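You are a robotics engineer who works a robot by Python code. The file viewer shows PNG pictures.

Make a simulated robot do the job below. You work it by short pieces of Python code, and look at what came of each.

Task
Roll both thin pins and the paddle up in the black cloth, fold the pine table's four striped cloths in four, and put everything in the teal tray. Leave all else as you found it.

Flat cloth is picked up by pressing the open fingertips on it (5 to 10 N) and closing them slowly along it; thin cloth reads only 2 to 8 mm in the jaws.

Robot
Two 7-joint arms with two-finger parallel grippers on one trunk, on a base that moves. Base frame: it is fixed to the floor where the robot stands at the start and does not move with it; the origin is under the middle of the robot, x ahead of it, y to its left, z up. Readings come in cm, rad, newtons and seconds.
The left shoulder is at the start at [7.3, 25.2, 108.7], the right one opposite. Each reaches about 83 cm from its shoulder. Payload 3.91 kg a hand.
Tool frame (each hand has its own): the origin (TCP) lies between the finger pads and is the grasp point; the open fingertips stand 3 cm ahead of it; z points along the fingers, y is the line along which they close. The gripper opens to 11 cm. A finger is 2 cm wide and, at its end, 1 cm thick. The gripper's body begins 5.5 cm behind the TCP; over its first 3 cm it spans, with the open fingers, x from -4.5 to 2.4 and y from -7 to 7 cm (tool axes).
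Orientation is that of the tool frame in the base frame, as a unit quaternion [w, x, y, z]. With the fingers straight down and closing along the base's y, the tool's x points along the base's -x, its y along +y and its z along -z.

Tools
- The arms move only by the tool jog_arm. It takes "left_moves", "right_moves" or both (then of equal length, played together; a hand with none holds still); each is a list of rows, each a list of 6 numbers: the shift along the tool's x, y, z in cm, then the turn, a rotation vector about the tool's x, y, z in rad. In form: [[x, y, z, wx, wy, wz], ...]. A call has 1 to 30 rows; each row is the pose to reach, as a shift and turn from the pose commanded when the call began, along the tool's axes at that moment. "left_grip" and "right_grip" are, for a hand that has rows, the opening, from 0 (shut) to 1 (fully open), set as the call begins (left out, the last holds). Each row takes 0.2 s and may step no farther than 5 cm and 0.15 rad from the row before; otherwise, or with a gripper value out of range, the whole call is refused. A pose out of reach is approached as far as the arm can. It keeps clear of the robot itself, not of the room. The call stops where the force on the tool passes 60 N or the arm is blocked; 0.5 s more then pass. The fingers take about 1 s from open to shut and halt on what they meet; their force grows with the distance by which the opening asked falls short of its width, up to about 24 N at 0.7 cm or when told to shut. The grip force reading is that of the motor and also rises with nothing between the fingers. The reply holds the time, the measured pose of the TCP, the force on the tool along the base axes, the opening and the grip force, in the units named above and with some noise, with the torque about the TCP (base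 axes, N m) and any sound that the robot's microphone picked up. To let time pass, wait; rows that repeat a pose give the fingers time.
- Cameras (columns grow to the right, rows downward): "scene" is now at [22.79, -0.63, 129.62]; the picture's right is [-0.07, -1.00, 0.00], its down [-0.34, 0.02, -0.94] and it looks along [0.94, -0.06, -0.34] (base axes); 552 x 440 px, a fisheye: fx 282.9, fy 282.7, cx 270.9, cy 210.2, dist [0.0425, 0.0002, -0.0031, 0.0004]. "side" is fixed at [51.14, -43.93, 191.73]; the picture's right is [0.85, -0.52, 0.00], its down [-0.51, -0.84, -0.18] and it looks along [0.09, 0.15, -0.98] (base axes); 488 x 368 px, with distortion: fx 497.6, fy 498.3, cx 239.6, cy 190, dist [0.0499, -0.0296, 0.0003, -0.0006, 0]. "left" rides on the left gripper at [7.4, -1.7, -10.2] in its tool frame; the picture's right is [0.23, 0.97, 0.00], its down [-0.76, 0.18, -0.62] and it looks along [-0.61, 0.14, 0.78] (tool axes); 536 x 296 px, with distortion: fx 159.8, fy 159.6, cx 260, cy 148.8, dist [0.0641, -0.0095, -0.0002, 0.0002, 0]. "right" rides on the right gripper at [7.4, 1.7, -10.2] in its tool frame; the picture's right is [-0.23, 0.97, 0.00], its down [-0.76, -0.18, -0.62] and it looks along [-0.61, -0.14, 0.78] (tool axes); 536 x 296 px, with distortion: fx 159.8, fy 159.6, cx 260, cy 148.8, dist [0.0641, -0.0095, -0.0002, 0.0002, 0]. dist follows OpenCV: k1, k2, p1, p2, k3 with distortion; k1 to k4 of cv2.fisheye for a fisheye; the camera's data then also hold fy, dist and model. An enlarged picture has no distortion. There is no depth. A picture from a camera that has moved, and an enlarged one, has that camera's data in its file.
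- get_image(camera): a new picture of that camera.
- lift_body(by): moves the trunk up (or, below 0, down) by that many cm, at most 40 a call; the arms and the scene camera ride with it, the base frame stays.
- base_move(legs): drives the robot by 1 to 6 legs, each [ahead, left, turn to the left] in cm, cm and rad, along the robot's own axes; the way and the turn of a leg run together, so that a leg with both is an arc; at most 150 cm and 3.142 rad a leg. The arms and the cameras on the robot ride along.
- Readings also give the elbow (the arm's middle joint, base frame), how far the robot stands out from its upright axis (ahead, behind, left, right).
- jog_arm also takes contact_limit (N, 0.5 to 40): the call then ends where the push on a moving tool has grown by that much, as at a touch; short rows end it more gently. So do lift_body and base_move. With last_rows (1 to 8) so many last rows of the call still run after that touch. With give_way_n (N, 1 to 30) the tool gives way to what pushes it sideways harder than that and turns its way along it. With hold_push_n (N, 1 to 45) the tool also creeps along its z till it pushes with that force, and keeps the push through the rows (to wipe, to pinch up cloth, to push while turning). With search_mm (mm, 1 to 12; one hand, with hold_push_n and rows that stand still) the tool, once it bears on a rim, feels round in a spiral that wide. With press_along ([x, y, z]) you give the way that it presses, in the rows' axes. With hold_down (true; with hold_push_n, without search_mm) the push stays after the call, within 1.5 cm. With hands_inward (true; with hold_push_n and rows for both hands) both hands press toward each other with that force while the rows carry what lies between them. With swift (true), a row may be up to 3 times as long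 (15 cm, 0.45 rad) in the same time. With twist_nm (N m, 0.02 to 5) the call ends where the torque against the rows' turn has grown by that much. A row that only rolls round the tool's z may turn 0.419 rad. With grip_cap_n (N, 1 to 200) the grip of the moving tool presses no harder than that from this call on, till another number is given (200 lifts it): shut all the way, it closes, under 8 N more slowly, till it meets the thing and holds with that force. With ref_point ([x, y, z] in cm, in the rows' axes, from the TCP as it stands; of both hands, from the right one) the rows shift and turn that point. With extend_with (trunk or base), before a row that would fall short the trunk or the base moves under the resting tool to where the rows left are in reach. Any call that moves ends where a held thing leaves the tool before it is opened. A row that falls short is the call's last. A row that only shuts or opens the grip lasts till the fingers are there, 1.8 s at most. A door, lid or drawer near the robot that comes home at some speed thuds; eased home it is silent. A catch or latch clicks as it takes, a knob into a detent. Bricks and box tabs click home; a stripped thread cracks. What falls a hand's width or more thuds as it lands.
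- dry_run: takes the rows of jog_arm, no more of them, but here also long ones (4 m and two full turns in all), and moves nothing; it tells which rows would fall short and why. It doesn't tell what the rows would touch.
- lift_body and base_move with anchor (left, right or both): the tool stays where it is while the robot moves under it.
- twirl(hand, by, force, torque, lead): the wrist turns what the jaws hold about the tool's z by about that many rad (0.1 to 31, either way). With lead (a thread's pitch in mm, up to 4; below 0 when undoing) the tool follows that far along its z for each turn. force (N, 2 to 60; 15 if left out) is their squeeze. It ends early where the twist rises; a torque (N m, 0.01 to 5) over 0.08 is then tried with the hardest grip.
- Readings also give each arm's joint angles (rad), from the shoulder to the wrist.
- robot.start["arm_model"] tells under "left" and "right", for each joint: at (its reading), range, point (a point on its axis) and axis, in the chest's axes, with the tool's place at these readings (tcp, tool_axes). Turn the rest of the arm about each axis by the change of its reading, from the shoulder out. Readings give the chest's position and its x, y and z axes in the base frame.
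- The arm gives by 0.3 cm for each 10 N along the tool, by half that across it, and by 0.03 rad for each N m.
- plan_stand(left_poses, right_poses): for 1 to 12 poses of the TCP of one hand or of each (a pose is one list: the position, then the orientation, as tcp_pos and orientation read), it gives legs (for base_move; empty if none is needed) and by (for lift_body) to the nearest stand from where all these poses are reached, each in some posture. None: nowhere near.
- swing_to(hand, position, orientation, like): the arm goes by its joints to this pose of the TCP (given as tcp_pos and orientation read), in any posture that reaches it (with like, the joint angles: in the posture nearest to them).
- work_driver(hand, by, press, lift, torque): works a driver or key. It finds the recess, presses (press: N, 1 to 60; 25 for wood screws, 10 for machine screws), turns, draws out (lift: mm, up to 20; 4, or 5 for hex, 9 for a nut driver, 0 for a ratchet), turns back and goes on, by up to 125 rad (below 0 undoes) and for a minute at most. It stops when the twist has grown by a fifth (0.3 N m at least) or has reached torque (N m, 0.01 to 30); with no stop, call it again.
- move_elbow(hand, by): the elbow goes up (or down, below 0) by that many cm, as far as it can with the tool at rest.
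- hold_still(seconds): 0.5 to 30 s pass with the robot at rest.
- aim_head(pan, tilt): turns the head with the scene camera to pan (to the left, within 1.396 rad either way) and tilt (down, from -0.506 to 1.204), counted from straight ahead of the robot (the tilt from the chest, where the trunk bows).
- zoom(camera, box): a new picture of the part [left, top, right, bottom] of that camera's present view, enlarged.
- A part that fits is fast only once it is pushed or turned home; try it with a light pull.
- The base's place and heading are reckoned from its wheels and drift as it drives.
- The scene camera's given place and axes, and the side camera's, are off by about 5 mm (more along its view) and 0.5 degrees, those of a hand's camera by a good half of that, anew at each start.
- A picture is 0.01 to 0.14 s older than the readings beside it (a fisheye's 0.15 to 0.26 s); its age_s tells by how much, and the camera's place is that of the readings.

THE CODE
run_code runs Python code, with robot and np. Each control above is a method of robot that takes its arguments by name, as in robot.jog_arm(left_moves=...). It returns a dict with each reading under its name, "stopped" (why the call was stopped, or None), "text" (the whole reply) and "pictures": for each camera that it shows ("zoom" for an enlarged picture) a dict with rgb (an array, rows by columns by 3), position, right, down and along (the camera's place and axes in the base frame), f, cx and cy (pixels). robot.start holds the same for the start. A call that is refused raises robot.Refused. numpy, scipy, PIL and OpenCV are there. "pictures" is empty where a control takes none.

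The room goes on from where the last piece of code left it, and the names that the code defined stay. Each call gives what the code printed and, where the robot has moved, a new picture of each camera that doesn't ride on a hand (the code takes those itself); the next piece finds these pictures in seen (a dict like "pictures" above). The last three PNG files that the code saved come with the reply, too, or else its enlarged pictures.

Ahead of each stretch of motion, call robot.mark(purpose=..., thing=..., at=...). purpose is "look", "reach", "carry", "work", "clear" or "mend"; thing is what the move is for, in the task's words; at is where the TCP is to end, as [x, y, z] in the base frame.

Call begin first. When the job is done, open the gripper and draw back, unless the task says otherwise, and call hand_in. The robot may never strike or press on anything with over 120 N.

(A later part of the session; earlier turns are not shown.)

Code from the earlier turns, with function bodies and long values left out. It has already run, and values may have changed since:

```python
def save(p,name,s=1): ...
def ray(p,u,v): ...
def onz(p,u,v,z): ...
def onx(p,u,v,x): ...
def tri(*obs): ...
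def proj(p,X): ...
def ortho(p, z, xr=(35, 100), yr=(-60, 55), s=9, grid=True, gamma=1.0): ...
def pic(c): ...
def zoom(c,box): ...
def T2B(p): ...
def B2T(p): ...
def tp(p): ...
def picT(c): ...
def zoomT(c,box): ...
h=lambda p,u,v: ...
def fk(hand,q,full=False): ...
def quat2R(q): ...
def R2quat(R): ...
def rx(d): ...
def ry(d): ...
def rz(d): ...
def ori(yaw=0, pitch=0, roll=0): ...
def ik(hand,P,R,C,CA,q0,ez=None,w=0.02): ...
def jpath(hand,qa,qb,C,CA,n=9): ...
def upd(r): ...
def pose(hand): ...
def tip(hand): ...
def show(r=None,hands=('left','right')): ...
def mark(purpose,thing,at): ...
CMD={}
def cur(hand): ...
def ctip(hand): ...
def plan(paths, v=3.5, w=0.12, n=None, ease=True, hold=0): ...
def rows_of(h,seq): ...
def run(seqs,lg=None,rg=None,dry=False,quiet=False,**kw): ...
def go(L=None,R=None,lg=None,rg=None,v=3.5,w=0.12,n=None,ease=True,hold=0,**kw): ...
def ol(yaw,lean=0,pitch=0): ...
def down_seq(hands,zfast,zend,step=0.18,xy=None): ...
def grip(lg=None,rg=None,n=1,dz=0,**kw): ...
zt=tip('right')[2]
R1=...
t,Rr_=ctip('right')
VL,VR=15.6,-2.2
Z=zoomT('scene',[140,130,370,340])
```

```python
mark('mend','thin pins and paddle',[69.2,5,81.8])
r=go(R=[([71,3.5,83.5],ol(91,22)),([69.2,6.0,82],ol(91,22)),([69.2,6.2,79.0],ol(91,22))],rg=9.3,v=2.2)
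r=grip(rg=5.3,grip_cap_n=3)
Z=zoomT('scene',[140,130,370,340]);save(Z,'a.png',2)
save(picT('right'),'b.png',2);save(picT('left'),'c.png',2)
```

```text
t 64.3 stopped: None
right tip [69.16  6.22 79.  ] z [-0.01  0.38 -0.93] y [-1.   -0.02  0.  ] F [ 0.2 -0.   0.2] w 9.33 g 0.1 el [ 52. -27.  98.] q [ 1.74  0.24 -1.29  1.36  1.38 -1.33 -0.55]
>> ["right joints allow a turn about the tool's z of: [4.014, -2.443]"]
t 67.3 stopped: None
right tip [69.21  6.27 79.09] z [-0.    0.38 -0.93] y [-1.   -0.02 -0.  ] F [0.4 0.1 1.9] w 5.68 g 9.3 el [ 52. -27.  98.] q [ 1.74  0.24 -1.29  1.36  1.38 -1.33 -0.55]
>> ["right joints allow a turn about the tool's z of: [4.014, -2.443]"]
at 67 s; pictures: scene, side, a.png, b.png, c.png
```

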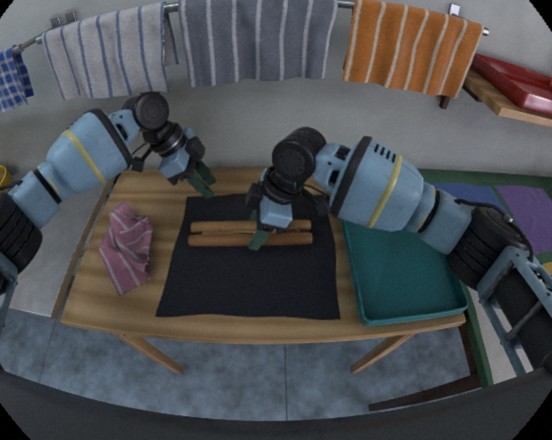

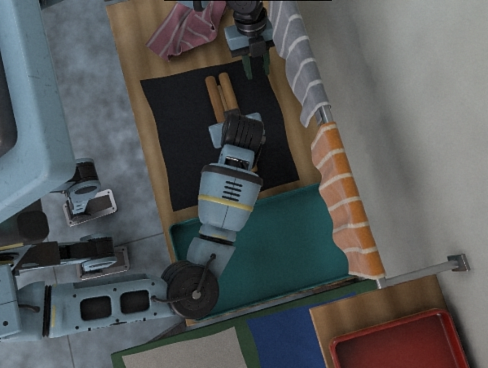

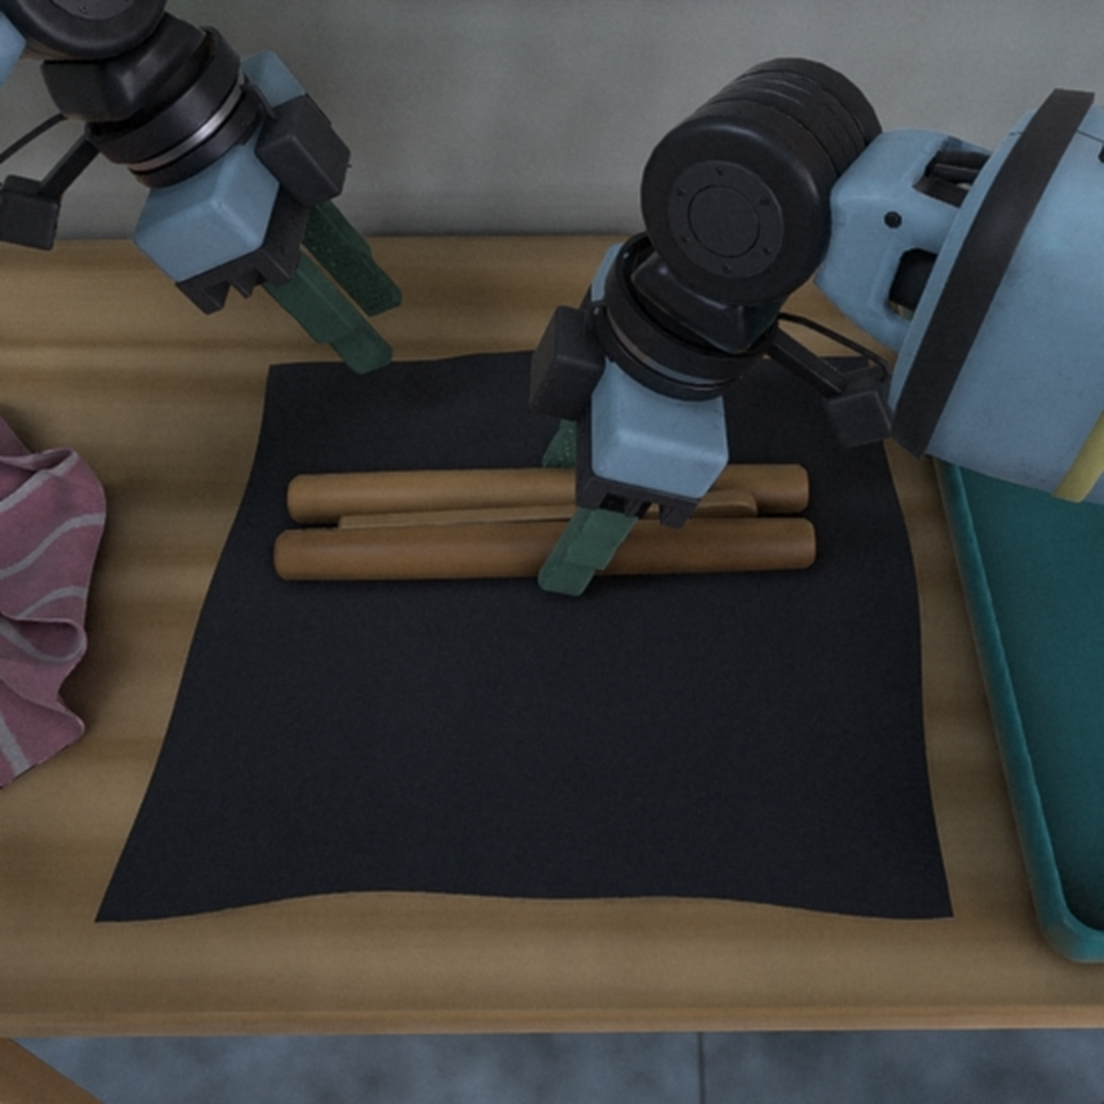

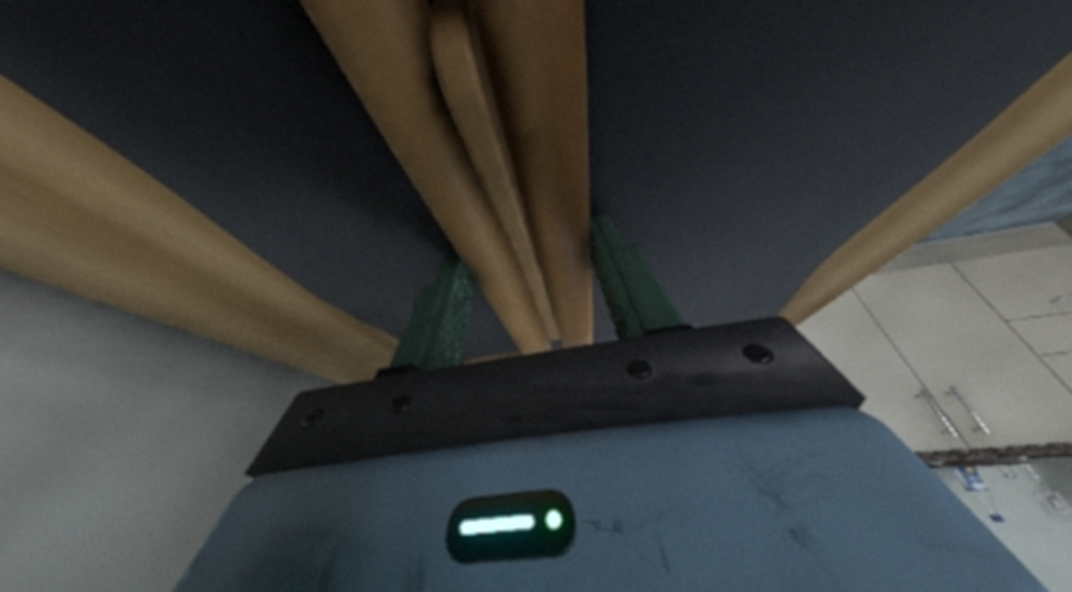

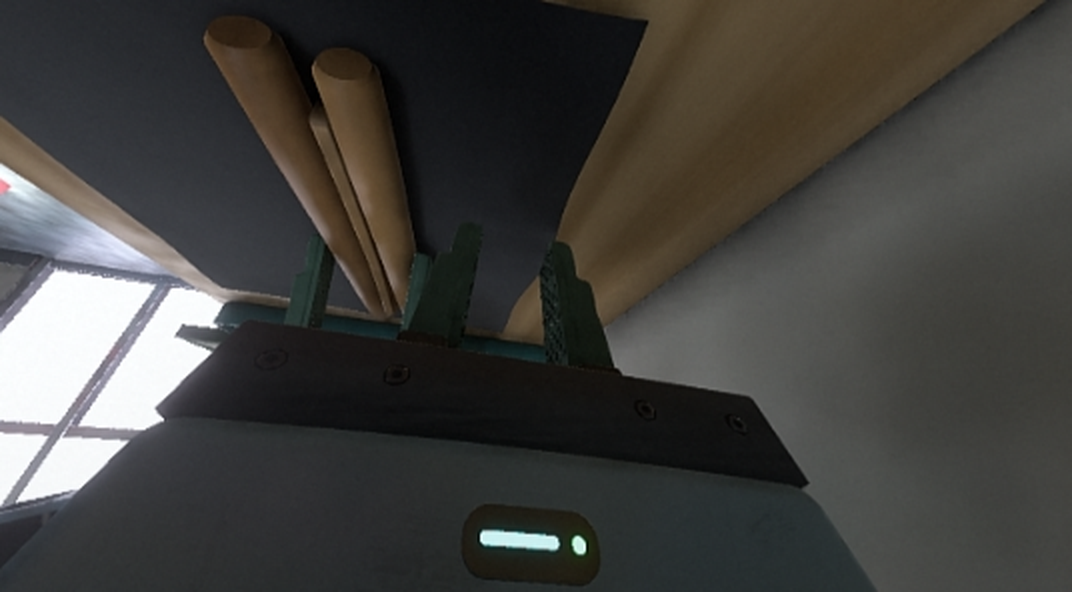

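```python
r=grip(rg=6.8,dz=0.1)
t,Rr_=ctip('right')
mark('reach','black cloth',[78.2,-3.5,84])
r=go(R=[(t+[0,-0.5,3.2],Rr_)],v=2.5)
r=go(R=[([74,1.5,83.3],ol(90,24)),([78.2,VR,81.5],ol(90,25))],L=[([78,VL,82],ol(-90,25)),([78.1,VL,81.5],ol(-90,25))],rg=3.2,lg=3.2)
Z=zoomT('scene',[140,130,370,340]);save(Z,'a.png',2)
save(np.hstack([ortho(picT('left'),78.2,(62,88),(5,28),22,gamma=0.7),ortho(picT('right'),78.2,(62,88),(-14,9),22,gamma=0.7)]),'b.png')
```

```text
t 67.9 stopped: None
right tip [69.2   6.26 79.08] z [-0.01  0.38 -0.92] y [-1.   -0.02  0.  ] F [0.2 0.1 0.2] w 6.77 g 0.1 el [ 52. -27.  98.] q [ 1.74  0.23 -1.29  1.36  1.38 -1.34 -0.55]
>> ["right joints allow a turn about the tool's z of: [4.014, -2.443]"]
t 68.9 stopped: None
right tip [69.18  5.64 82.36] z [-0.01  0.38 -0.92] y [-1.   -0.02  0.  ] F [ 0.3 -0.1 -0.2] w 6.77 g 0.1 el [ 52. -28.  99.] q [ 1.78  0.25 -1.26  1.4   1.41 -1.39 -0.52]
>> ["right joints allow a turn about the tool's z of: [4.014, -2.443]"]
t 70.8 stopped: None
left tip [78.09 15.62 81.52] z [ 0.   -0.42 -0.91] y [ 1. -0.  0.] F [ 0.2 -0.6  0.4] w 3.3 g 0.1 el [ 51.  40. 101.] q [ 1.84  0.45 -1.28  1.09  1.64 -1.36 -1.  ]
right tip [78.24 -2.19 81.51] z [-0.    0.43 -0.9 ] y [-1. -0. -0.] F [ 0.3 -0.1  0.1] w 4.27 g 0.0 el [ 52. -28. 100.] q [ 1.81  0.26 -1.19  1.    1.52 -1.38 -0.93]
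>> ["left joints allow a turn about the tool's z of: [1.92, -4.014]", "right joints allow a turn about the tool's z of: [3.84, -1.92]"]
at 71 s; pictures: scene, side, a.png, b.png
```

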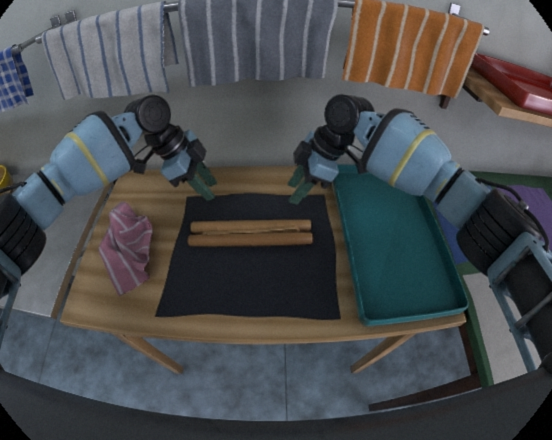

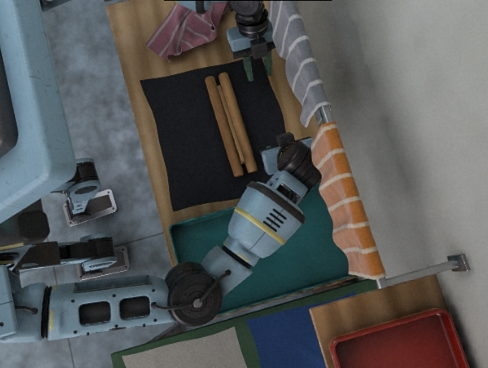

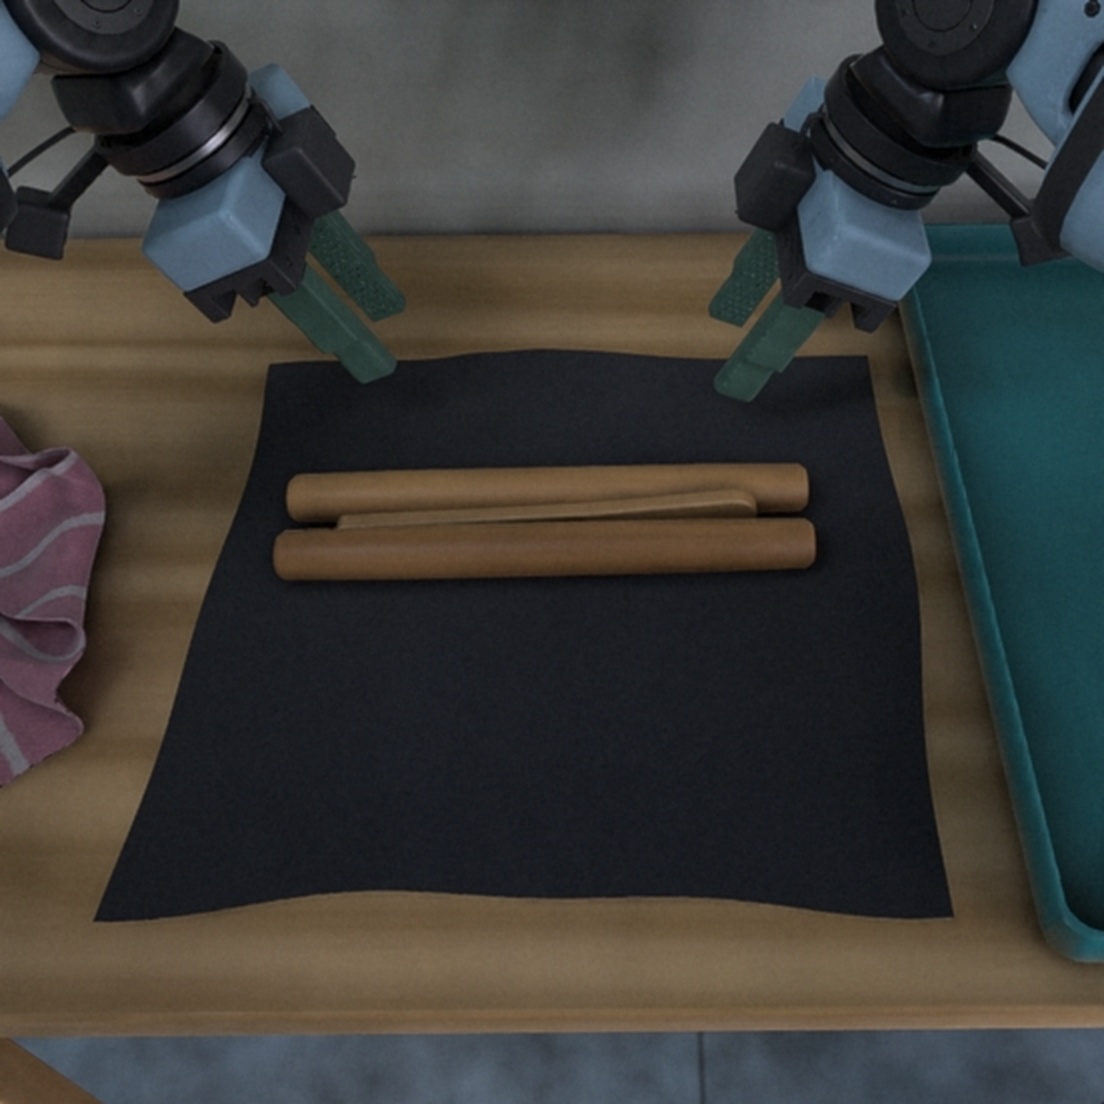

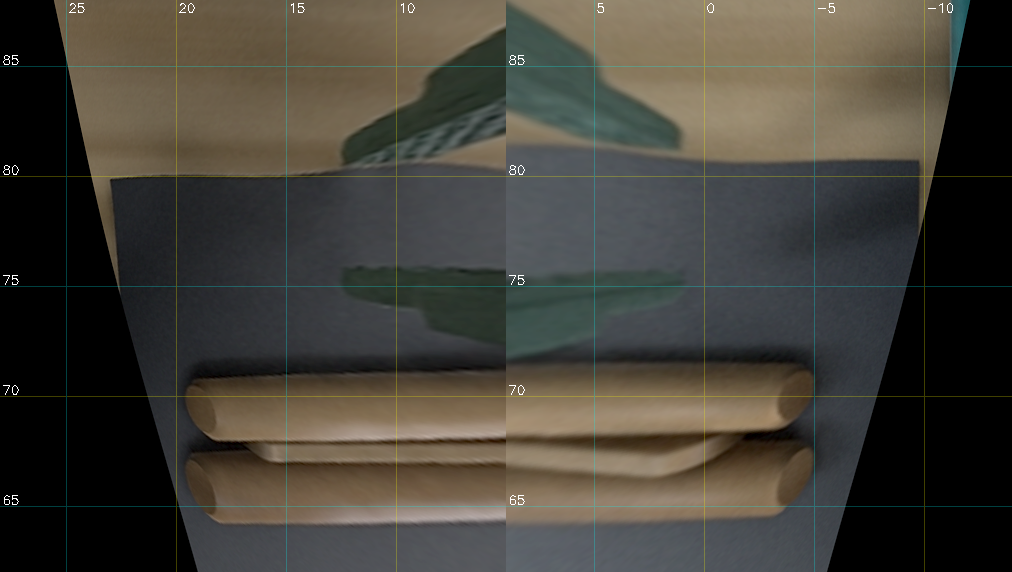

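```python
def press(hands,f=6,n=5,lg=None,rg=None,shift=None,**kw):
    seqs={}
    for h in hands:
        P,R=cur(h)
        d=np.zeros(3) if shift is None else np.array(shift[h],float)
        seqs[h]=[(P+d*min(1,(i+1)/max(1,n-1)),R) for i in range(n)]
    pa=cur(hands[0])[1].T@np.array([0,0,-1.])
    return run(seqs,lg,rg,hold_push_n=f,press_along=[float(x) for x in pa],**kw)
mark('reach','black cloth',[78.4,-3.4,81.3])
r=go(L=[([77.85,VL,78.9],ol(-90,25))],R=[([78.4,VR,78.9],ol(90,25))],v=1.2,lg=3.2,rg=3.2,grip_cap_n=7)
mark('work','black cloth',[76.9,-3.4,81.3])
r=press(['left','right'],6,5)
```

```text
t 72.3 stopped: None
left tip [77.83 15.6  78.88] z [ 0.   -0.42 -0.91] y [ 1. -0.  0.] F [ 0.2 -0.7  0.4] w 3.3 g 0.0 el [ 51.  40. 100.] q [ 1.79  0.45 -1.28  1.08  1.62 -1.33 -1.02]
right tip [78.38 -2.17 78.88] z [-0.    0.43 -0.9 ] y [-1. -0.  0.] F [ 0.6 -0.3  0.1] w 3.38 g 0.0 el [ 52. -28.  99.] q [ 1.77  0.25 -1.2   0.96  1.5  -1.35 -0.96]
>> ["left joints allow a turn about the tool's z of: [1.92, -4.014]", "right joints allow a turn about the tool's z of: [4.014, -1.92]"]
t 73.8 stopped: None
left tip [77.85 15.57 77.91] z [ 0.   -0.43 -0.9 ] y [ 1. -0.  0.] F [-0.6 -0.8  4.2] w 3.01 g 1.1 el [51. 40. 99.] q [ 1.78  0.44 -1.28  1.06  1.61 -1.31 -1.04]
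right tip [78.38 -2.18 78.73] z [-0.    0.43 -0.9 ] y [-1. -0. -0.] F [ 0.1 -1.   5.3] w 3.1 g 0.1 el [ 52. -28.  99.] q [ 1.77  0.24 -1.19  0.96  1.5  -1.35 -0.97]
>> ["left joints allow a turn about the tool's z of: [1.92, -4.014]", "right joints allow a turn about the tool's z of: [4.014, -1.92]"]
at 74 s; pictures: scene, side
```

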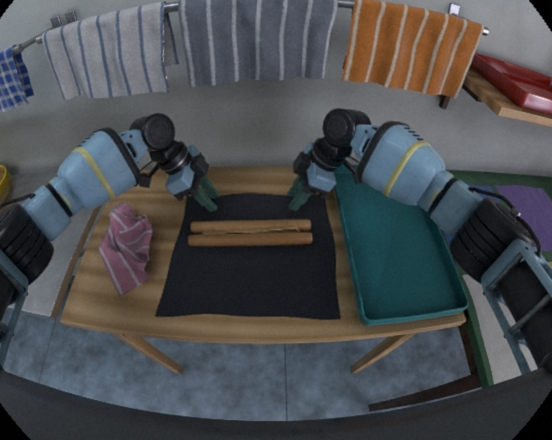

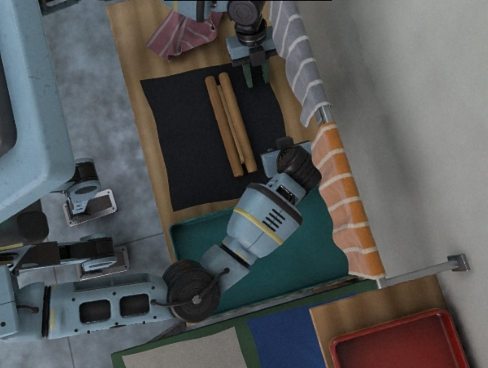

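```python
r=press(['left','right'],6,7,lg=0,rg=0,shift={'left':[-1.3,0,0],'right':[-1.3,0,0]})
Z=zoomT('scene',[160,150,350,290]);save(Z,'a.png',2)
def hz(c,box=[190,60,340,200]): return zoomT(c,box)
def two(name='b.png',box=[170,50,360,200],g=0.7,s=1):
    a=np.hstack([hz('left',box)['rgb'],hz('right',box)['rgb']]);save((255*(a/255.)**g).astype(np.uint8),name,s)
two()
```

```text
t 75.8 stopped: None
left tip [76.56 15.56 77.88] z [ 0.01 -0.42 -0.91] y [ 1.   -0.    0.01] F [-0.2 -1.7  6.5] w 0.19 g 24.2 el [50. 41. 99.] q [ 1.76  0.48 -1.28  1.15  1.6  -1.31 -0.99]
right tip [77.1  -2.14 78.74] z [-0.    0.43 -0.9 ] y [-1.   -0.01  0.  ] F [-0.3  0.6  6.4] w 0.21 g 6.3 el [ 52. -29.  98.] q [ 1.75  0.28 -1.19  1.05  1.49 -1.34 -0.92]
>> ["left joints allow a turn about the tool's z of: [1.92, -4.014]", "right joints allow a turn about the tool's z of: [3.84, -2.094]"]
at 76 s; pictures: scene, side, a.png, b.png
```

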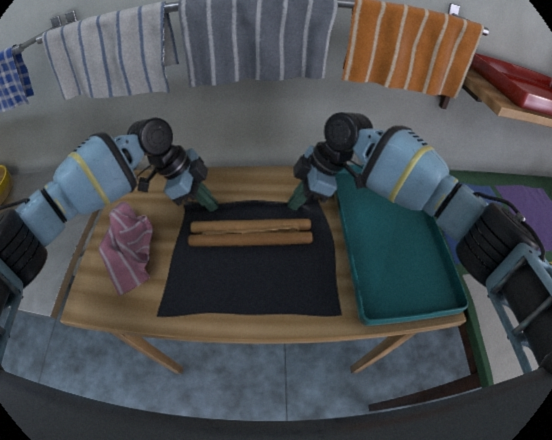

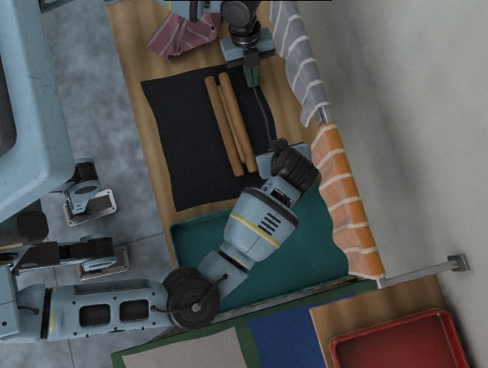

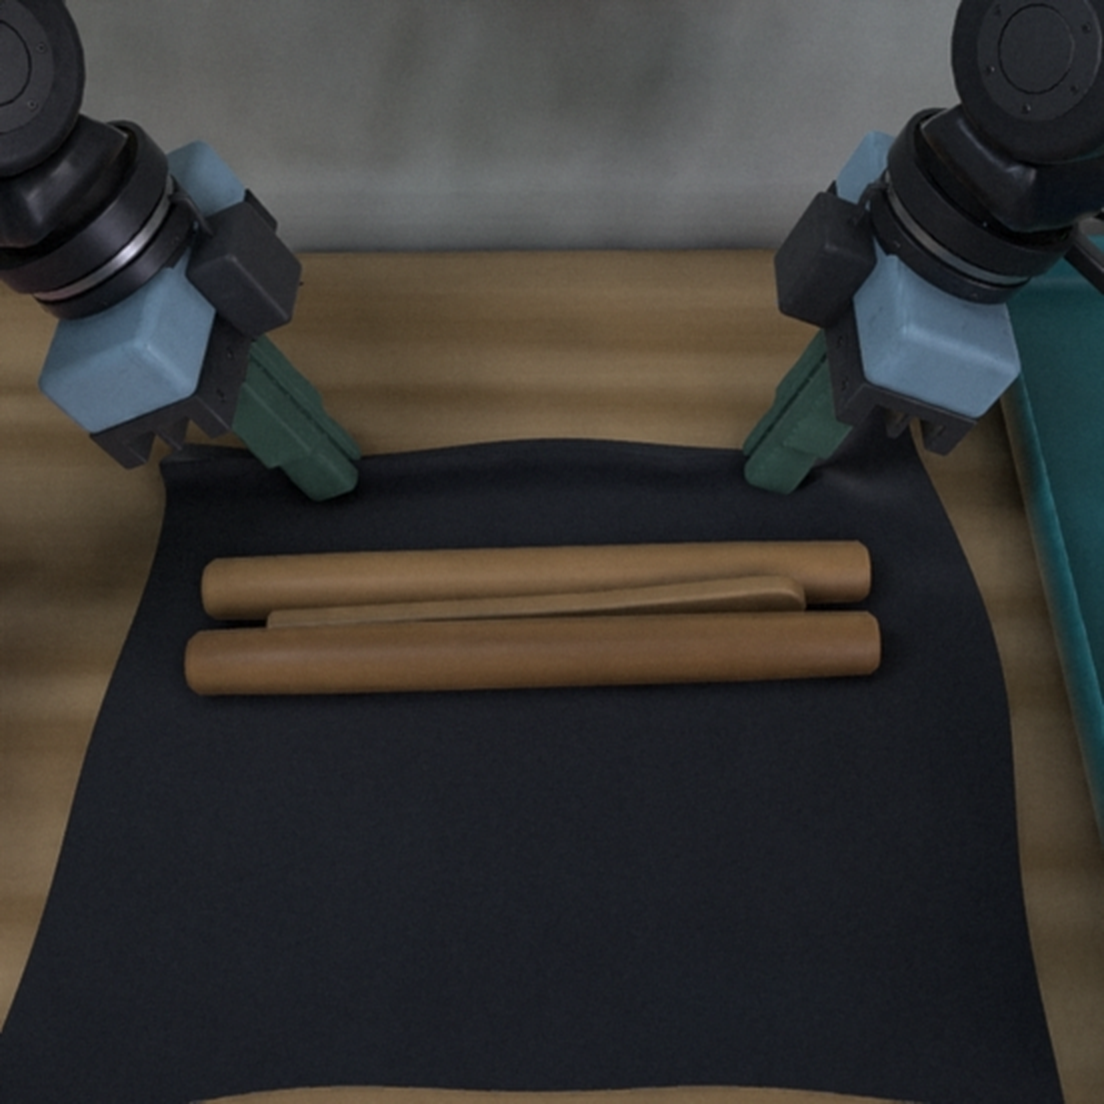

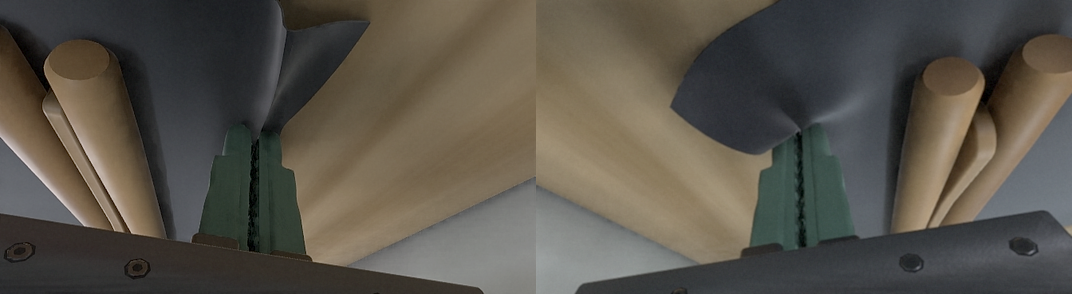

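```python
DZL=-0.8
def both(pts,vl,vr,du=0):
    # pts: (u,z,lean,pitch)
    return dict(L=[([u+du,vl,z+DZL],ol(-90,le,pi)) for u,z,le,pi in pts],R=[([u,vr,z],ol(90,le,pi)) for u,z,le,pi in pts])
mark('work','black cloth',[67.5,-3,84.2])
r=go(**both([(76.1,81.1,24,5),(74.3,82.8,22,15),(72.2,83.4,20,28),(70.4,83.1,18,40),(69.3,82.4,16,50)],VL,VR,-0.4),v=1.6,grip_cap_n=200)
Z=zoomT('scene',[140,150,370,320]);save((255*(Z['rgb']/255.)**0.7).astype(np.uint8),'a.png',2)
two(box=[130,0,400,220])
Z=zoomT('side',[130,40,320,220]);save((255*(Z['rgb']/255.)**0.7).astype(np.uint8),'c.png',2)
```

```text
t 78.4 stopped: None
left tip [68.89 15.57 81.33] z [ 0.73 -0.27 -0.62] y [0.65 0.   0.76] F [ 0.4 -1.5  0.8] w 0.19 g 24.1 el [42. 51. 96.] q [ 1.55  0.83 -1.4   2.17  0.34 -1.1  -0.19]
right tip [69.28 -2.17 82.01] z [ 0.74  0.26 -0.62] y [-0.64 -0.   -0.77] F [ 0.4 -0.1 -0.5] w 0.21 g 6.7 el [ 47. -38.  95.] q [ 1.59  0.58 -1.42  2.08  0.3  -1.26 -0.15]
>> ["left joints allow a turn about the tool's z of: [3.84, -4.538]", "right joints allow a turn about the tool's z of: [3.665, -4.014]"]
at 79 s; pictures: scene, side, a.png, b.png, c.png
```

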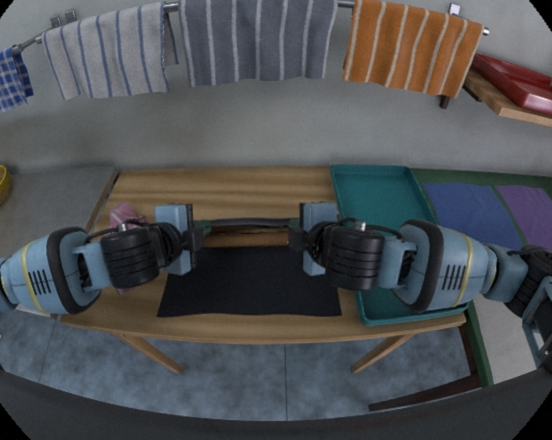

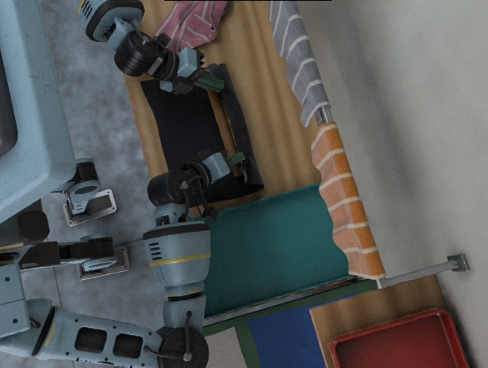

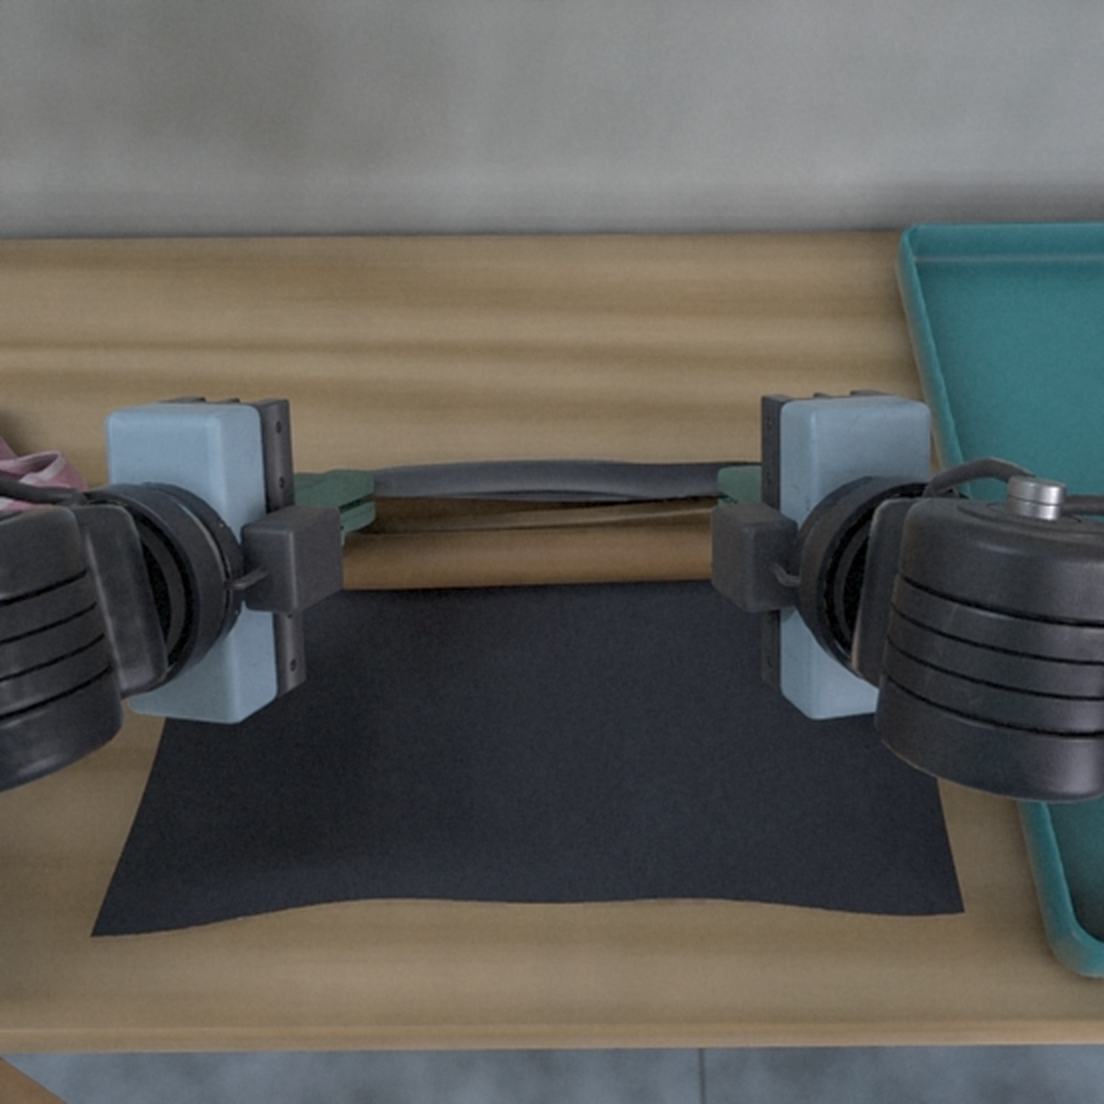

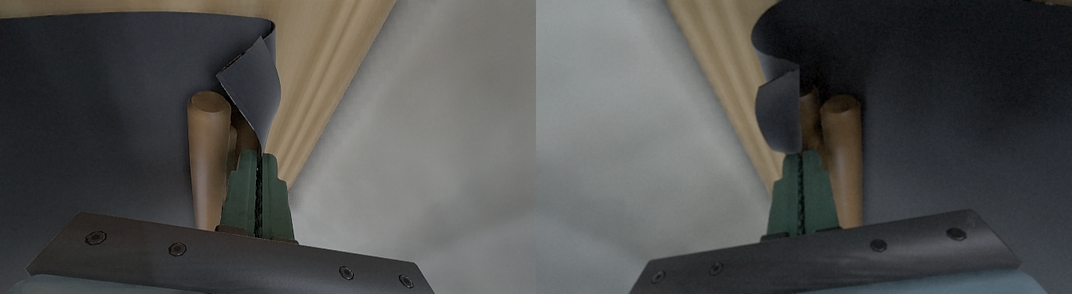

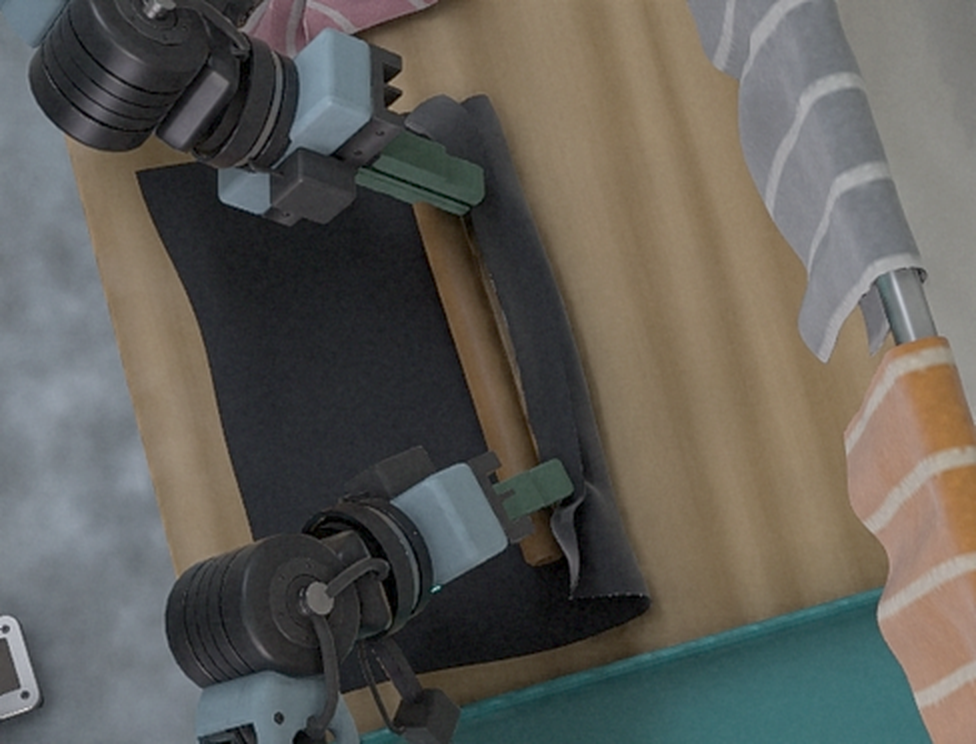

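```python
def gs(p,name,g=0.65,s=2): save((255*(p['rgb']/255.)**g).astype(np.uint8),name,s)
gs(zoomT('left',[200,0,330,140]),'a.png');gs(zoomT('right',[200,0,330,140]),'b.png')
gs(zoomT('side',[200,130,280,205]),'c.png')
```

```text
at 79 s; pictures: a.png, b.png, c.png
```

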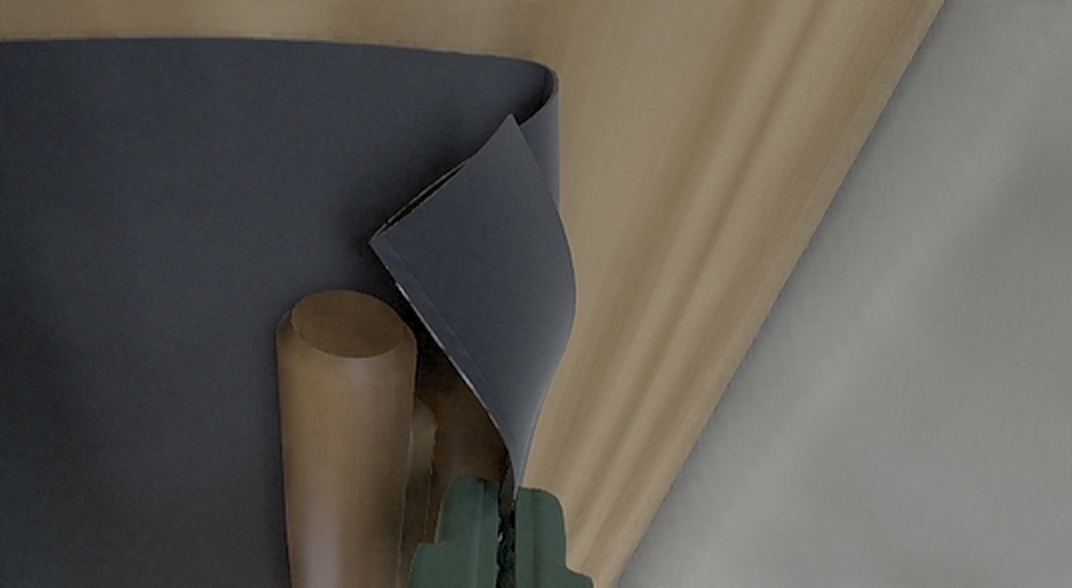

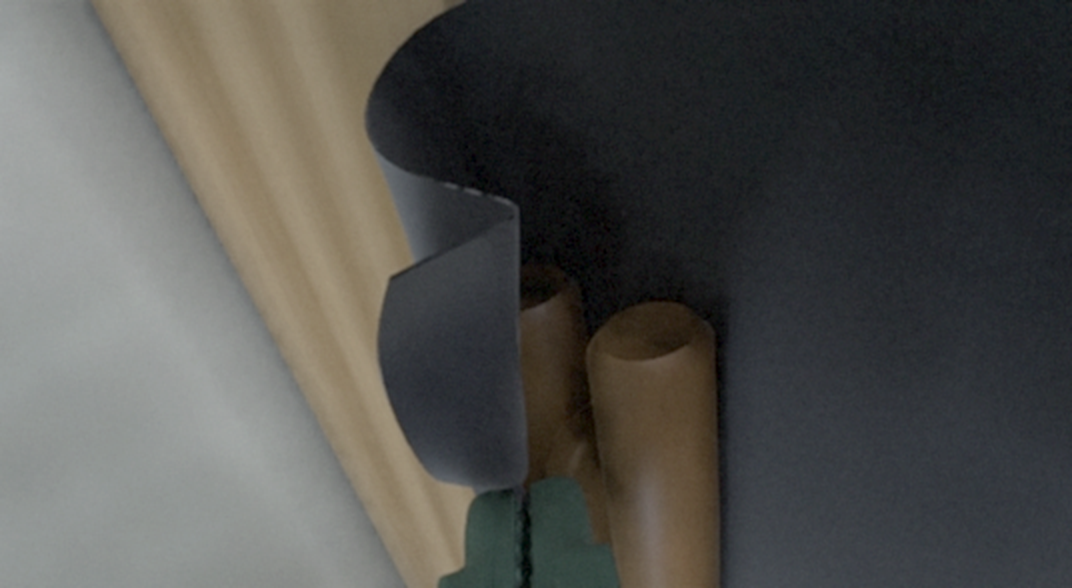

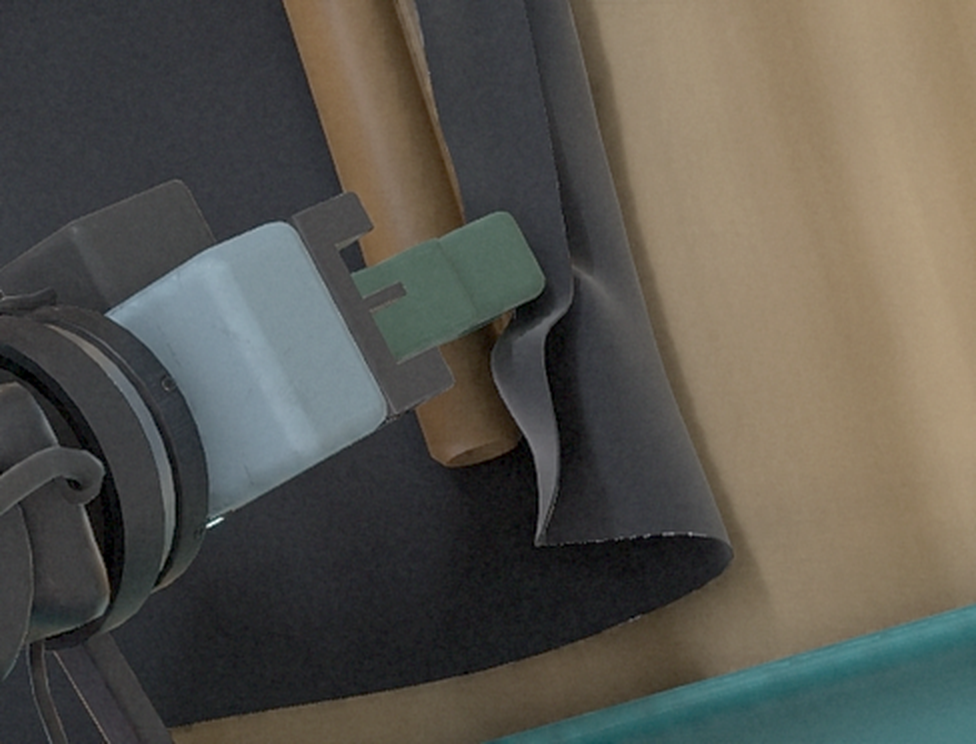

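```python
def rel(h,d,R=None):
    t,R0=ctip(h);return (t+np.array(d,float),R0 if R is None else R)
CMD.clear()
r=go(L=[rel('left',[-1.2,0,0.15])],R=[rel('right',[-1.4,0,0.25])],v=0.7)
gs(zoomT('side',[130,40,320,220]),'a.png')
mark('clear','black cloth',[64,-3,85])
r=go(L=[rel('left',[0.2,0,0.7])],R=[rel('right',[0.2,0,0.7])],lg=1.6,rg=1.6,n=2,grip_cap_n=200)
gs(zoomT('side',[130,40,320,220]),'c.png')
two(box=[170,0,360,150])
```

```text
t 80.1 stopped: None
left tip [67.67 15.59 81.45] z [ 0.73 -0.27 -0.62] y [ 0.65 -0.    0.76] F [ 0.3 -1.6  1. ] w 0.19 g 23.8 el [42. 51. 96.] q [ 1.54  0.84 -1.4   2.21  0.33 -1.13 -0.18]
right tip [67.91 -2.15 82.31] z [ 0.74  0.26 -0.62] y [-0.64 -0.   -0.76] F [ 0.8  0.4 -0.6] w 0.21 g 6.4 el [ 46. -38.  94.] q [ 1.58  0.58 -1.42  2.12  0.29 -1.3  -0.14]
>> ["left joints allow a turn about the tool's z of: [3.84, -4.538]", "right joints allow a turn about the tool's z of: [3.665, -4.014]"]
t 81.1 stopped: None
left tip [67.91 15.59 82.17] z [ 0.73 -0.27 -0.63] y [ 0.65 -0.    0.76] F [ 0.2 -1.1  0.8] w 1.58 g 0.1 el [42. 51. 96.] q [ 1.56  0.84 -1.39  2.21  0.35 -1.14 -0.19]
right tip [68.06 -2.16 82.98] z [ 0.74  0.26 -0.62] y [-0.64 -0.   -0.77] F [ 0.2 -0.5 -0.7] w 1.62 g 0.0 el [ 47. -38.  95.] q [ 1.59  0.58 -1.42  2.13  0.31 -1.31 -0.14]
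>> ["left joints allow a turn about the tool's z of: [3.84, -4.538]", "right joints allow a turn about the tool's z of: [3.665, -4.014]"]
at 81 s; pictures: scene, side, a.png, c.png, b.png
```

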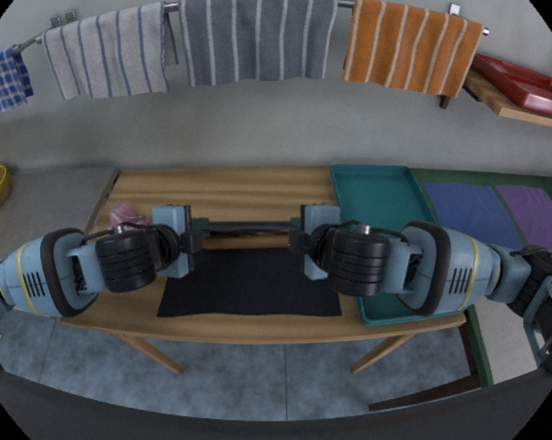

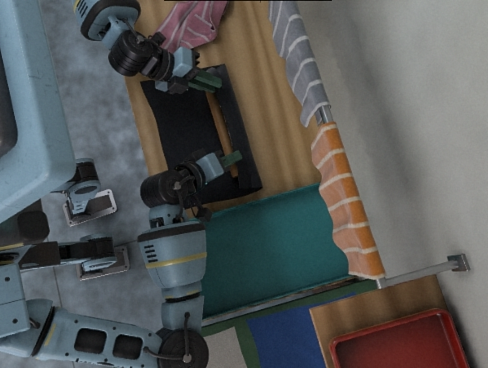

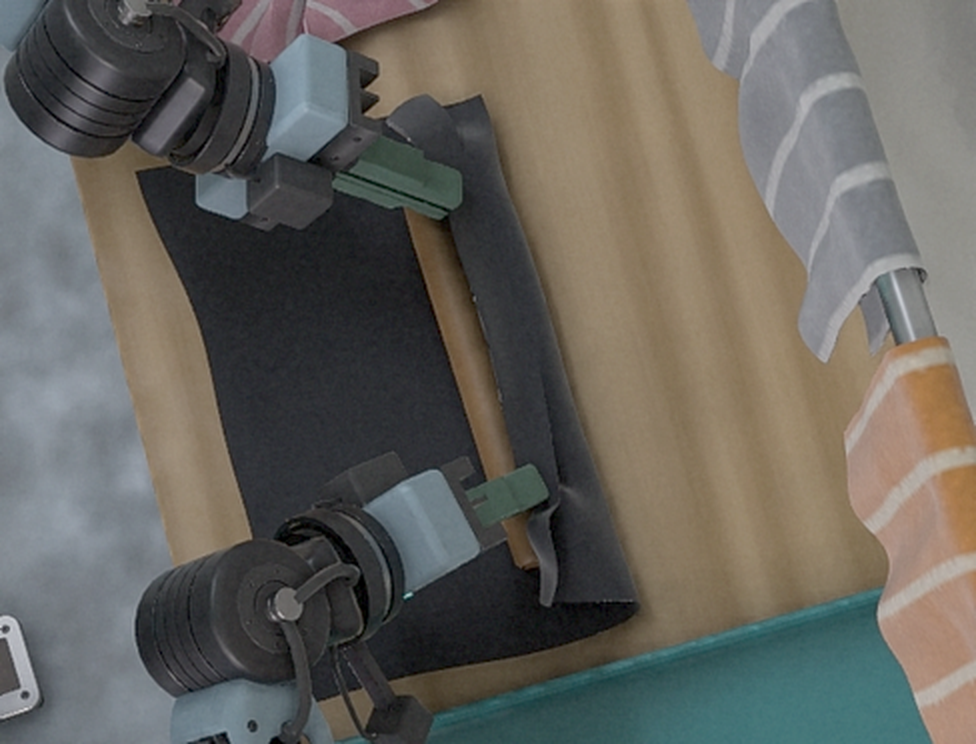

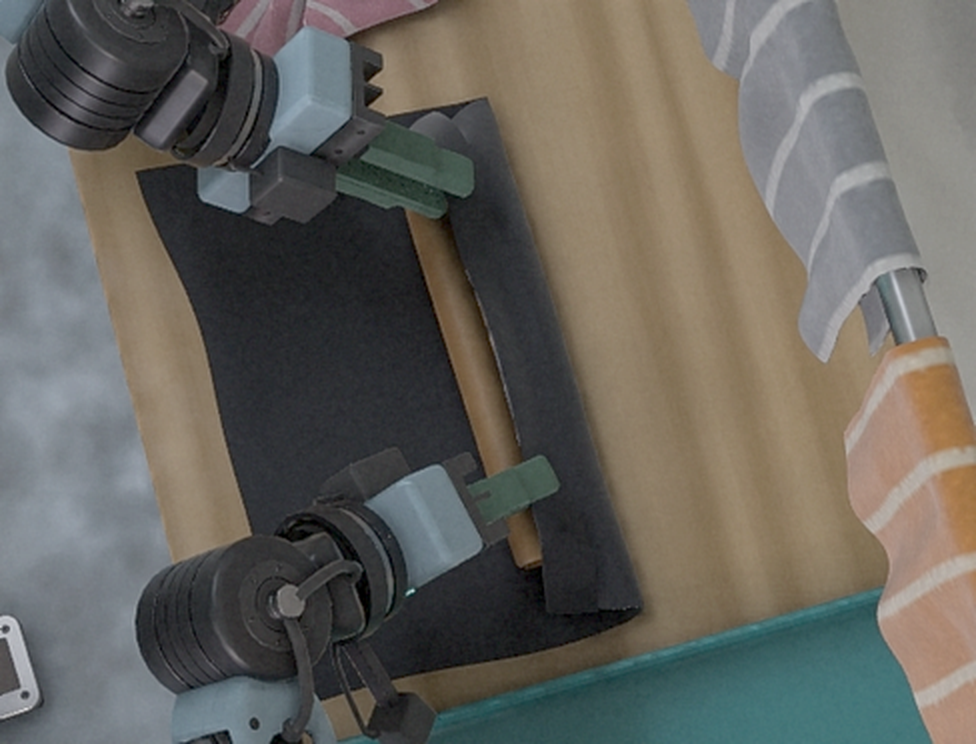

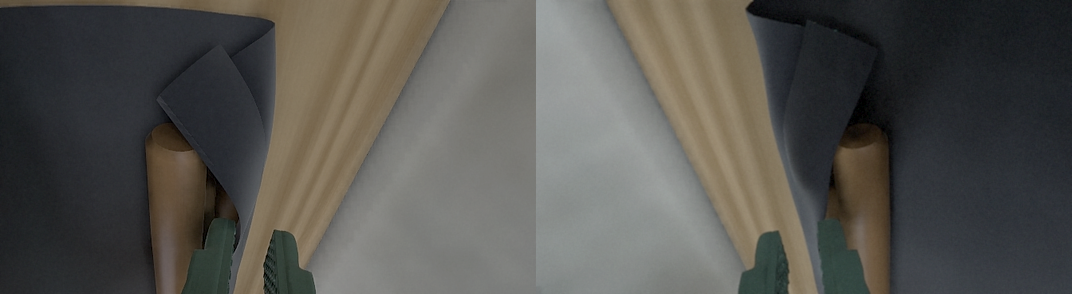

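```python
mark('reach','black cloth',[53,-3.3,84])
r=go(**both([(65,83.2,16,48),(59,84.5,18,25),(53.6,82.5,20,3),(53.2,81.3,20,0)],VL,VR),v=2.5)
Z=zoomT('scene',[140,170,370,340]);save(ortho(Z,78.2,(45,80),(-13,27),22,gamma=0.6),'a.png')
save(np.hstack([ortho(picT('left'),77.4,(45,75),(5,28),22,gamma=0.6),ortho(picT('right'),78.2,(45,75),(-14,9),22,gamma=0.6)]),'b.png')
gs(zoomT('side',[160,50,300,210]),'c.png')
```

```text
t 83.6 stopped: None
left tip [53.14 15.66 80.48] z [-0.   -0.34 -0.94] y [ 1.  0. -0.] F [ 0.  -0.5  0.4] w 1.58 g 0.1 el [42. 52. 99.] q [ 1.64  0.88 -1.3   2.23  1.38 -1.34 -0.28]
right tip [53.19 -2.23 81.29] z [ 0.    0.35 -0.94] y [-1.  0. -0.] F [ 0.6 -0.3  0.3] w 1.62 g 0.0 el [ 46. -39.  95.] q [ 1.58  0.61 -1.22  2.16  1.28 -1.48 -0.13]
>> ["left joints allow a turn about the tool's z of: [2.618, -3.316]", "right joints allow a turn about the tool's z of: [3.316, -2.967]"]
at 84 s; pictures: scene, side, a.png, b.png, c.png
```

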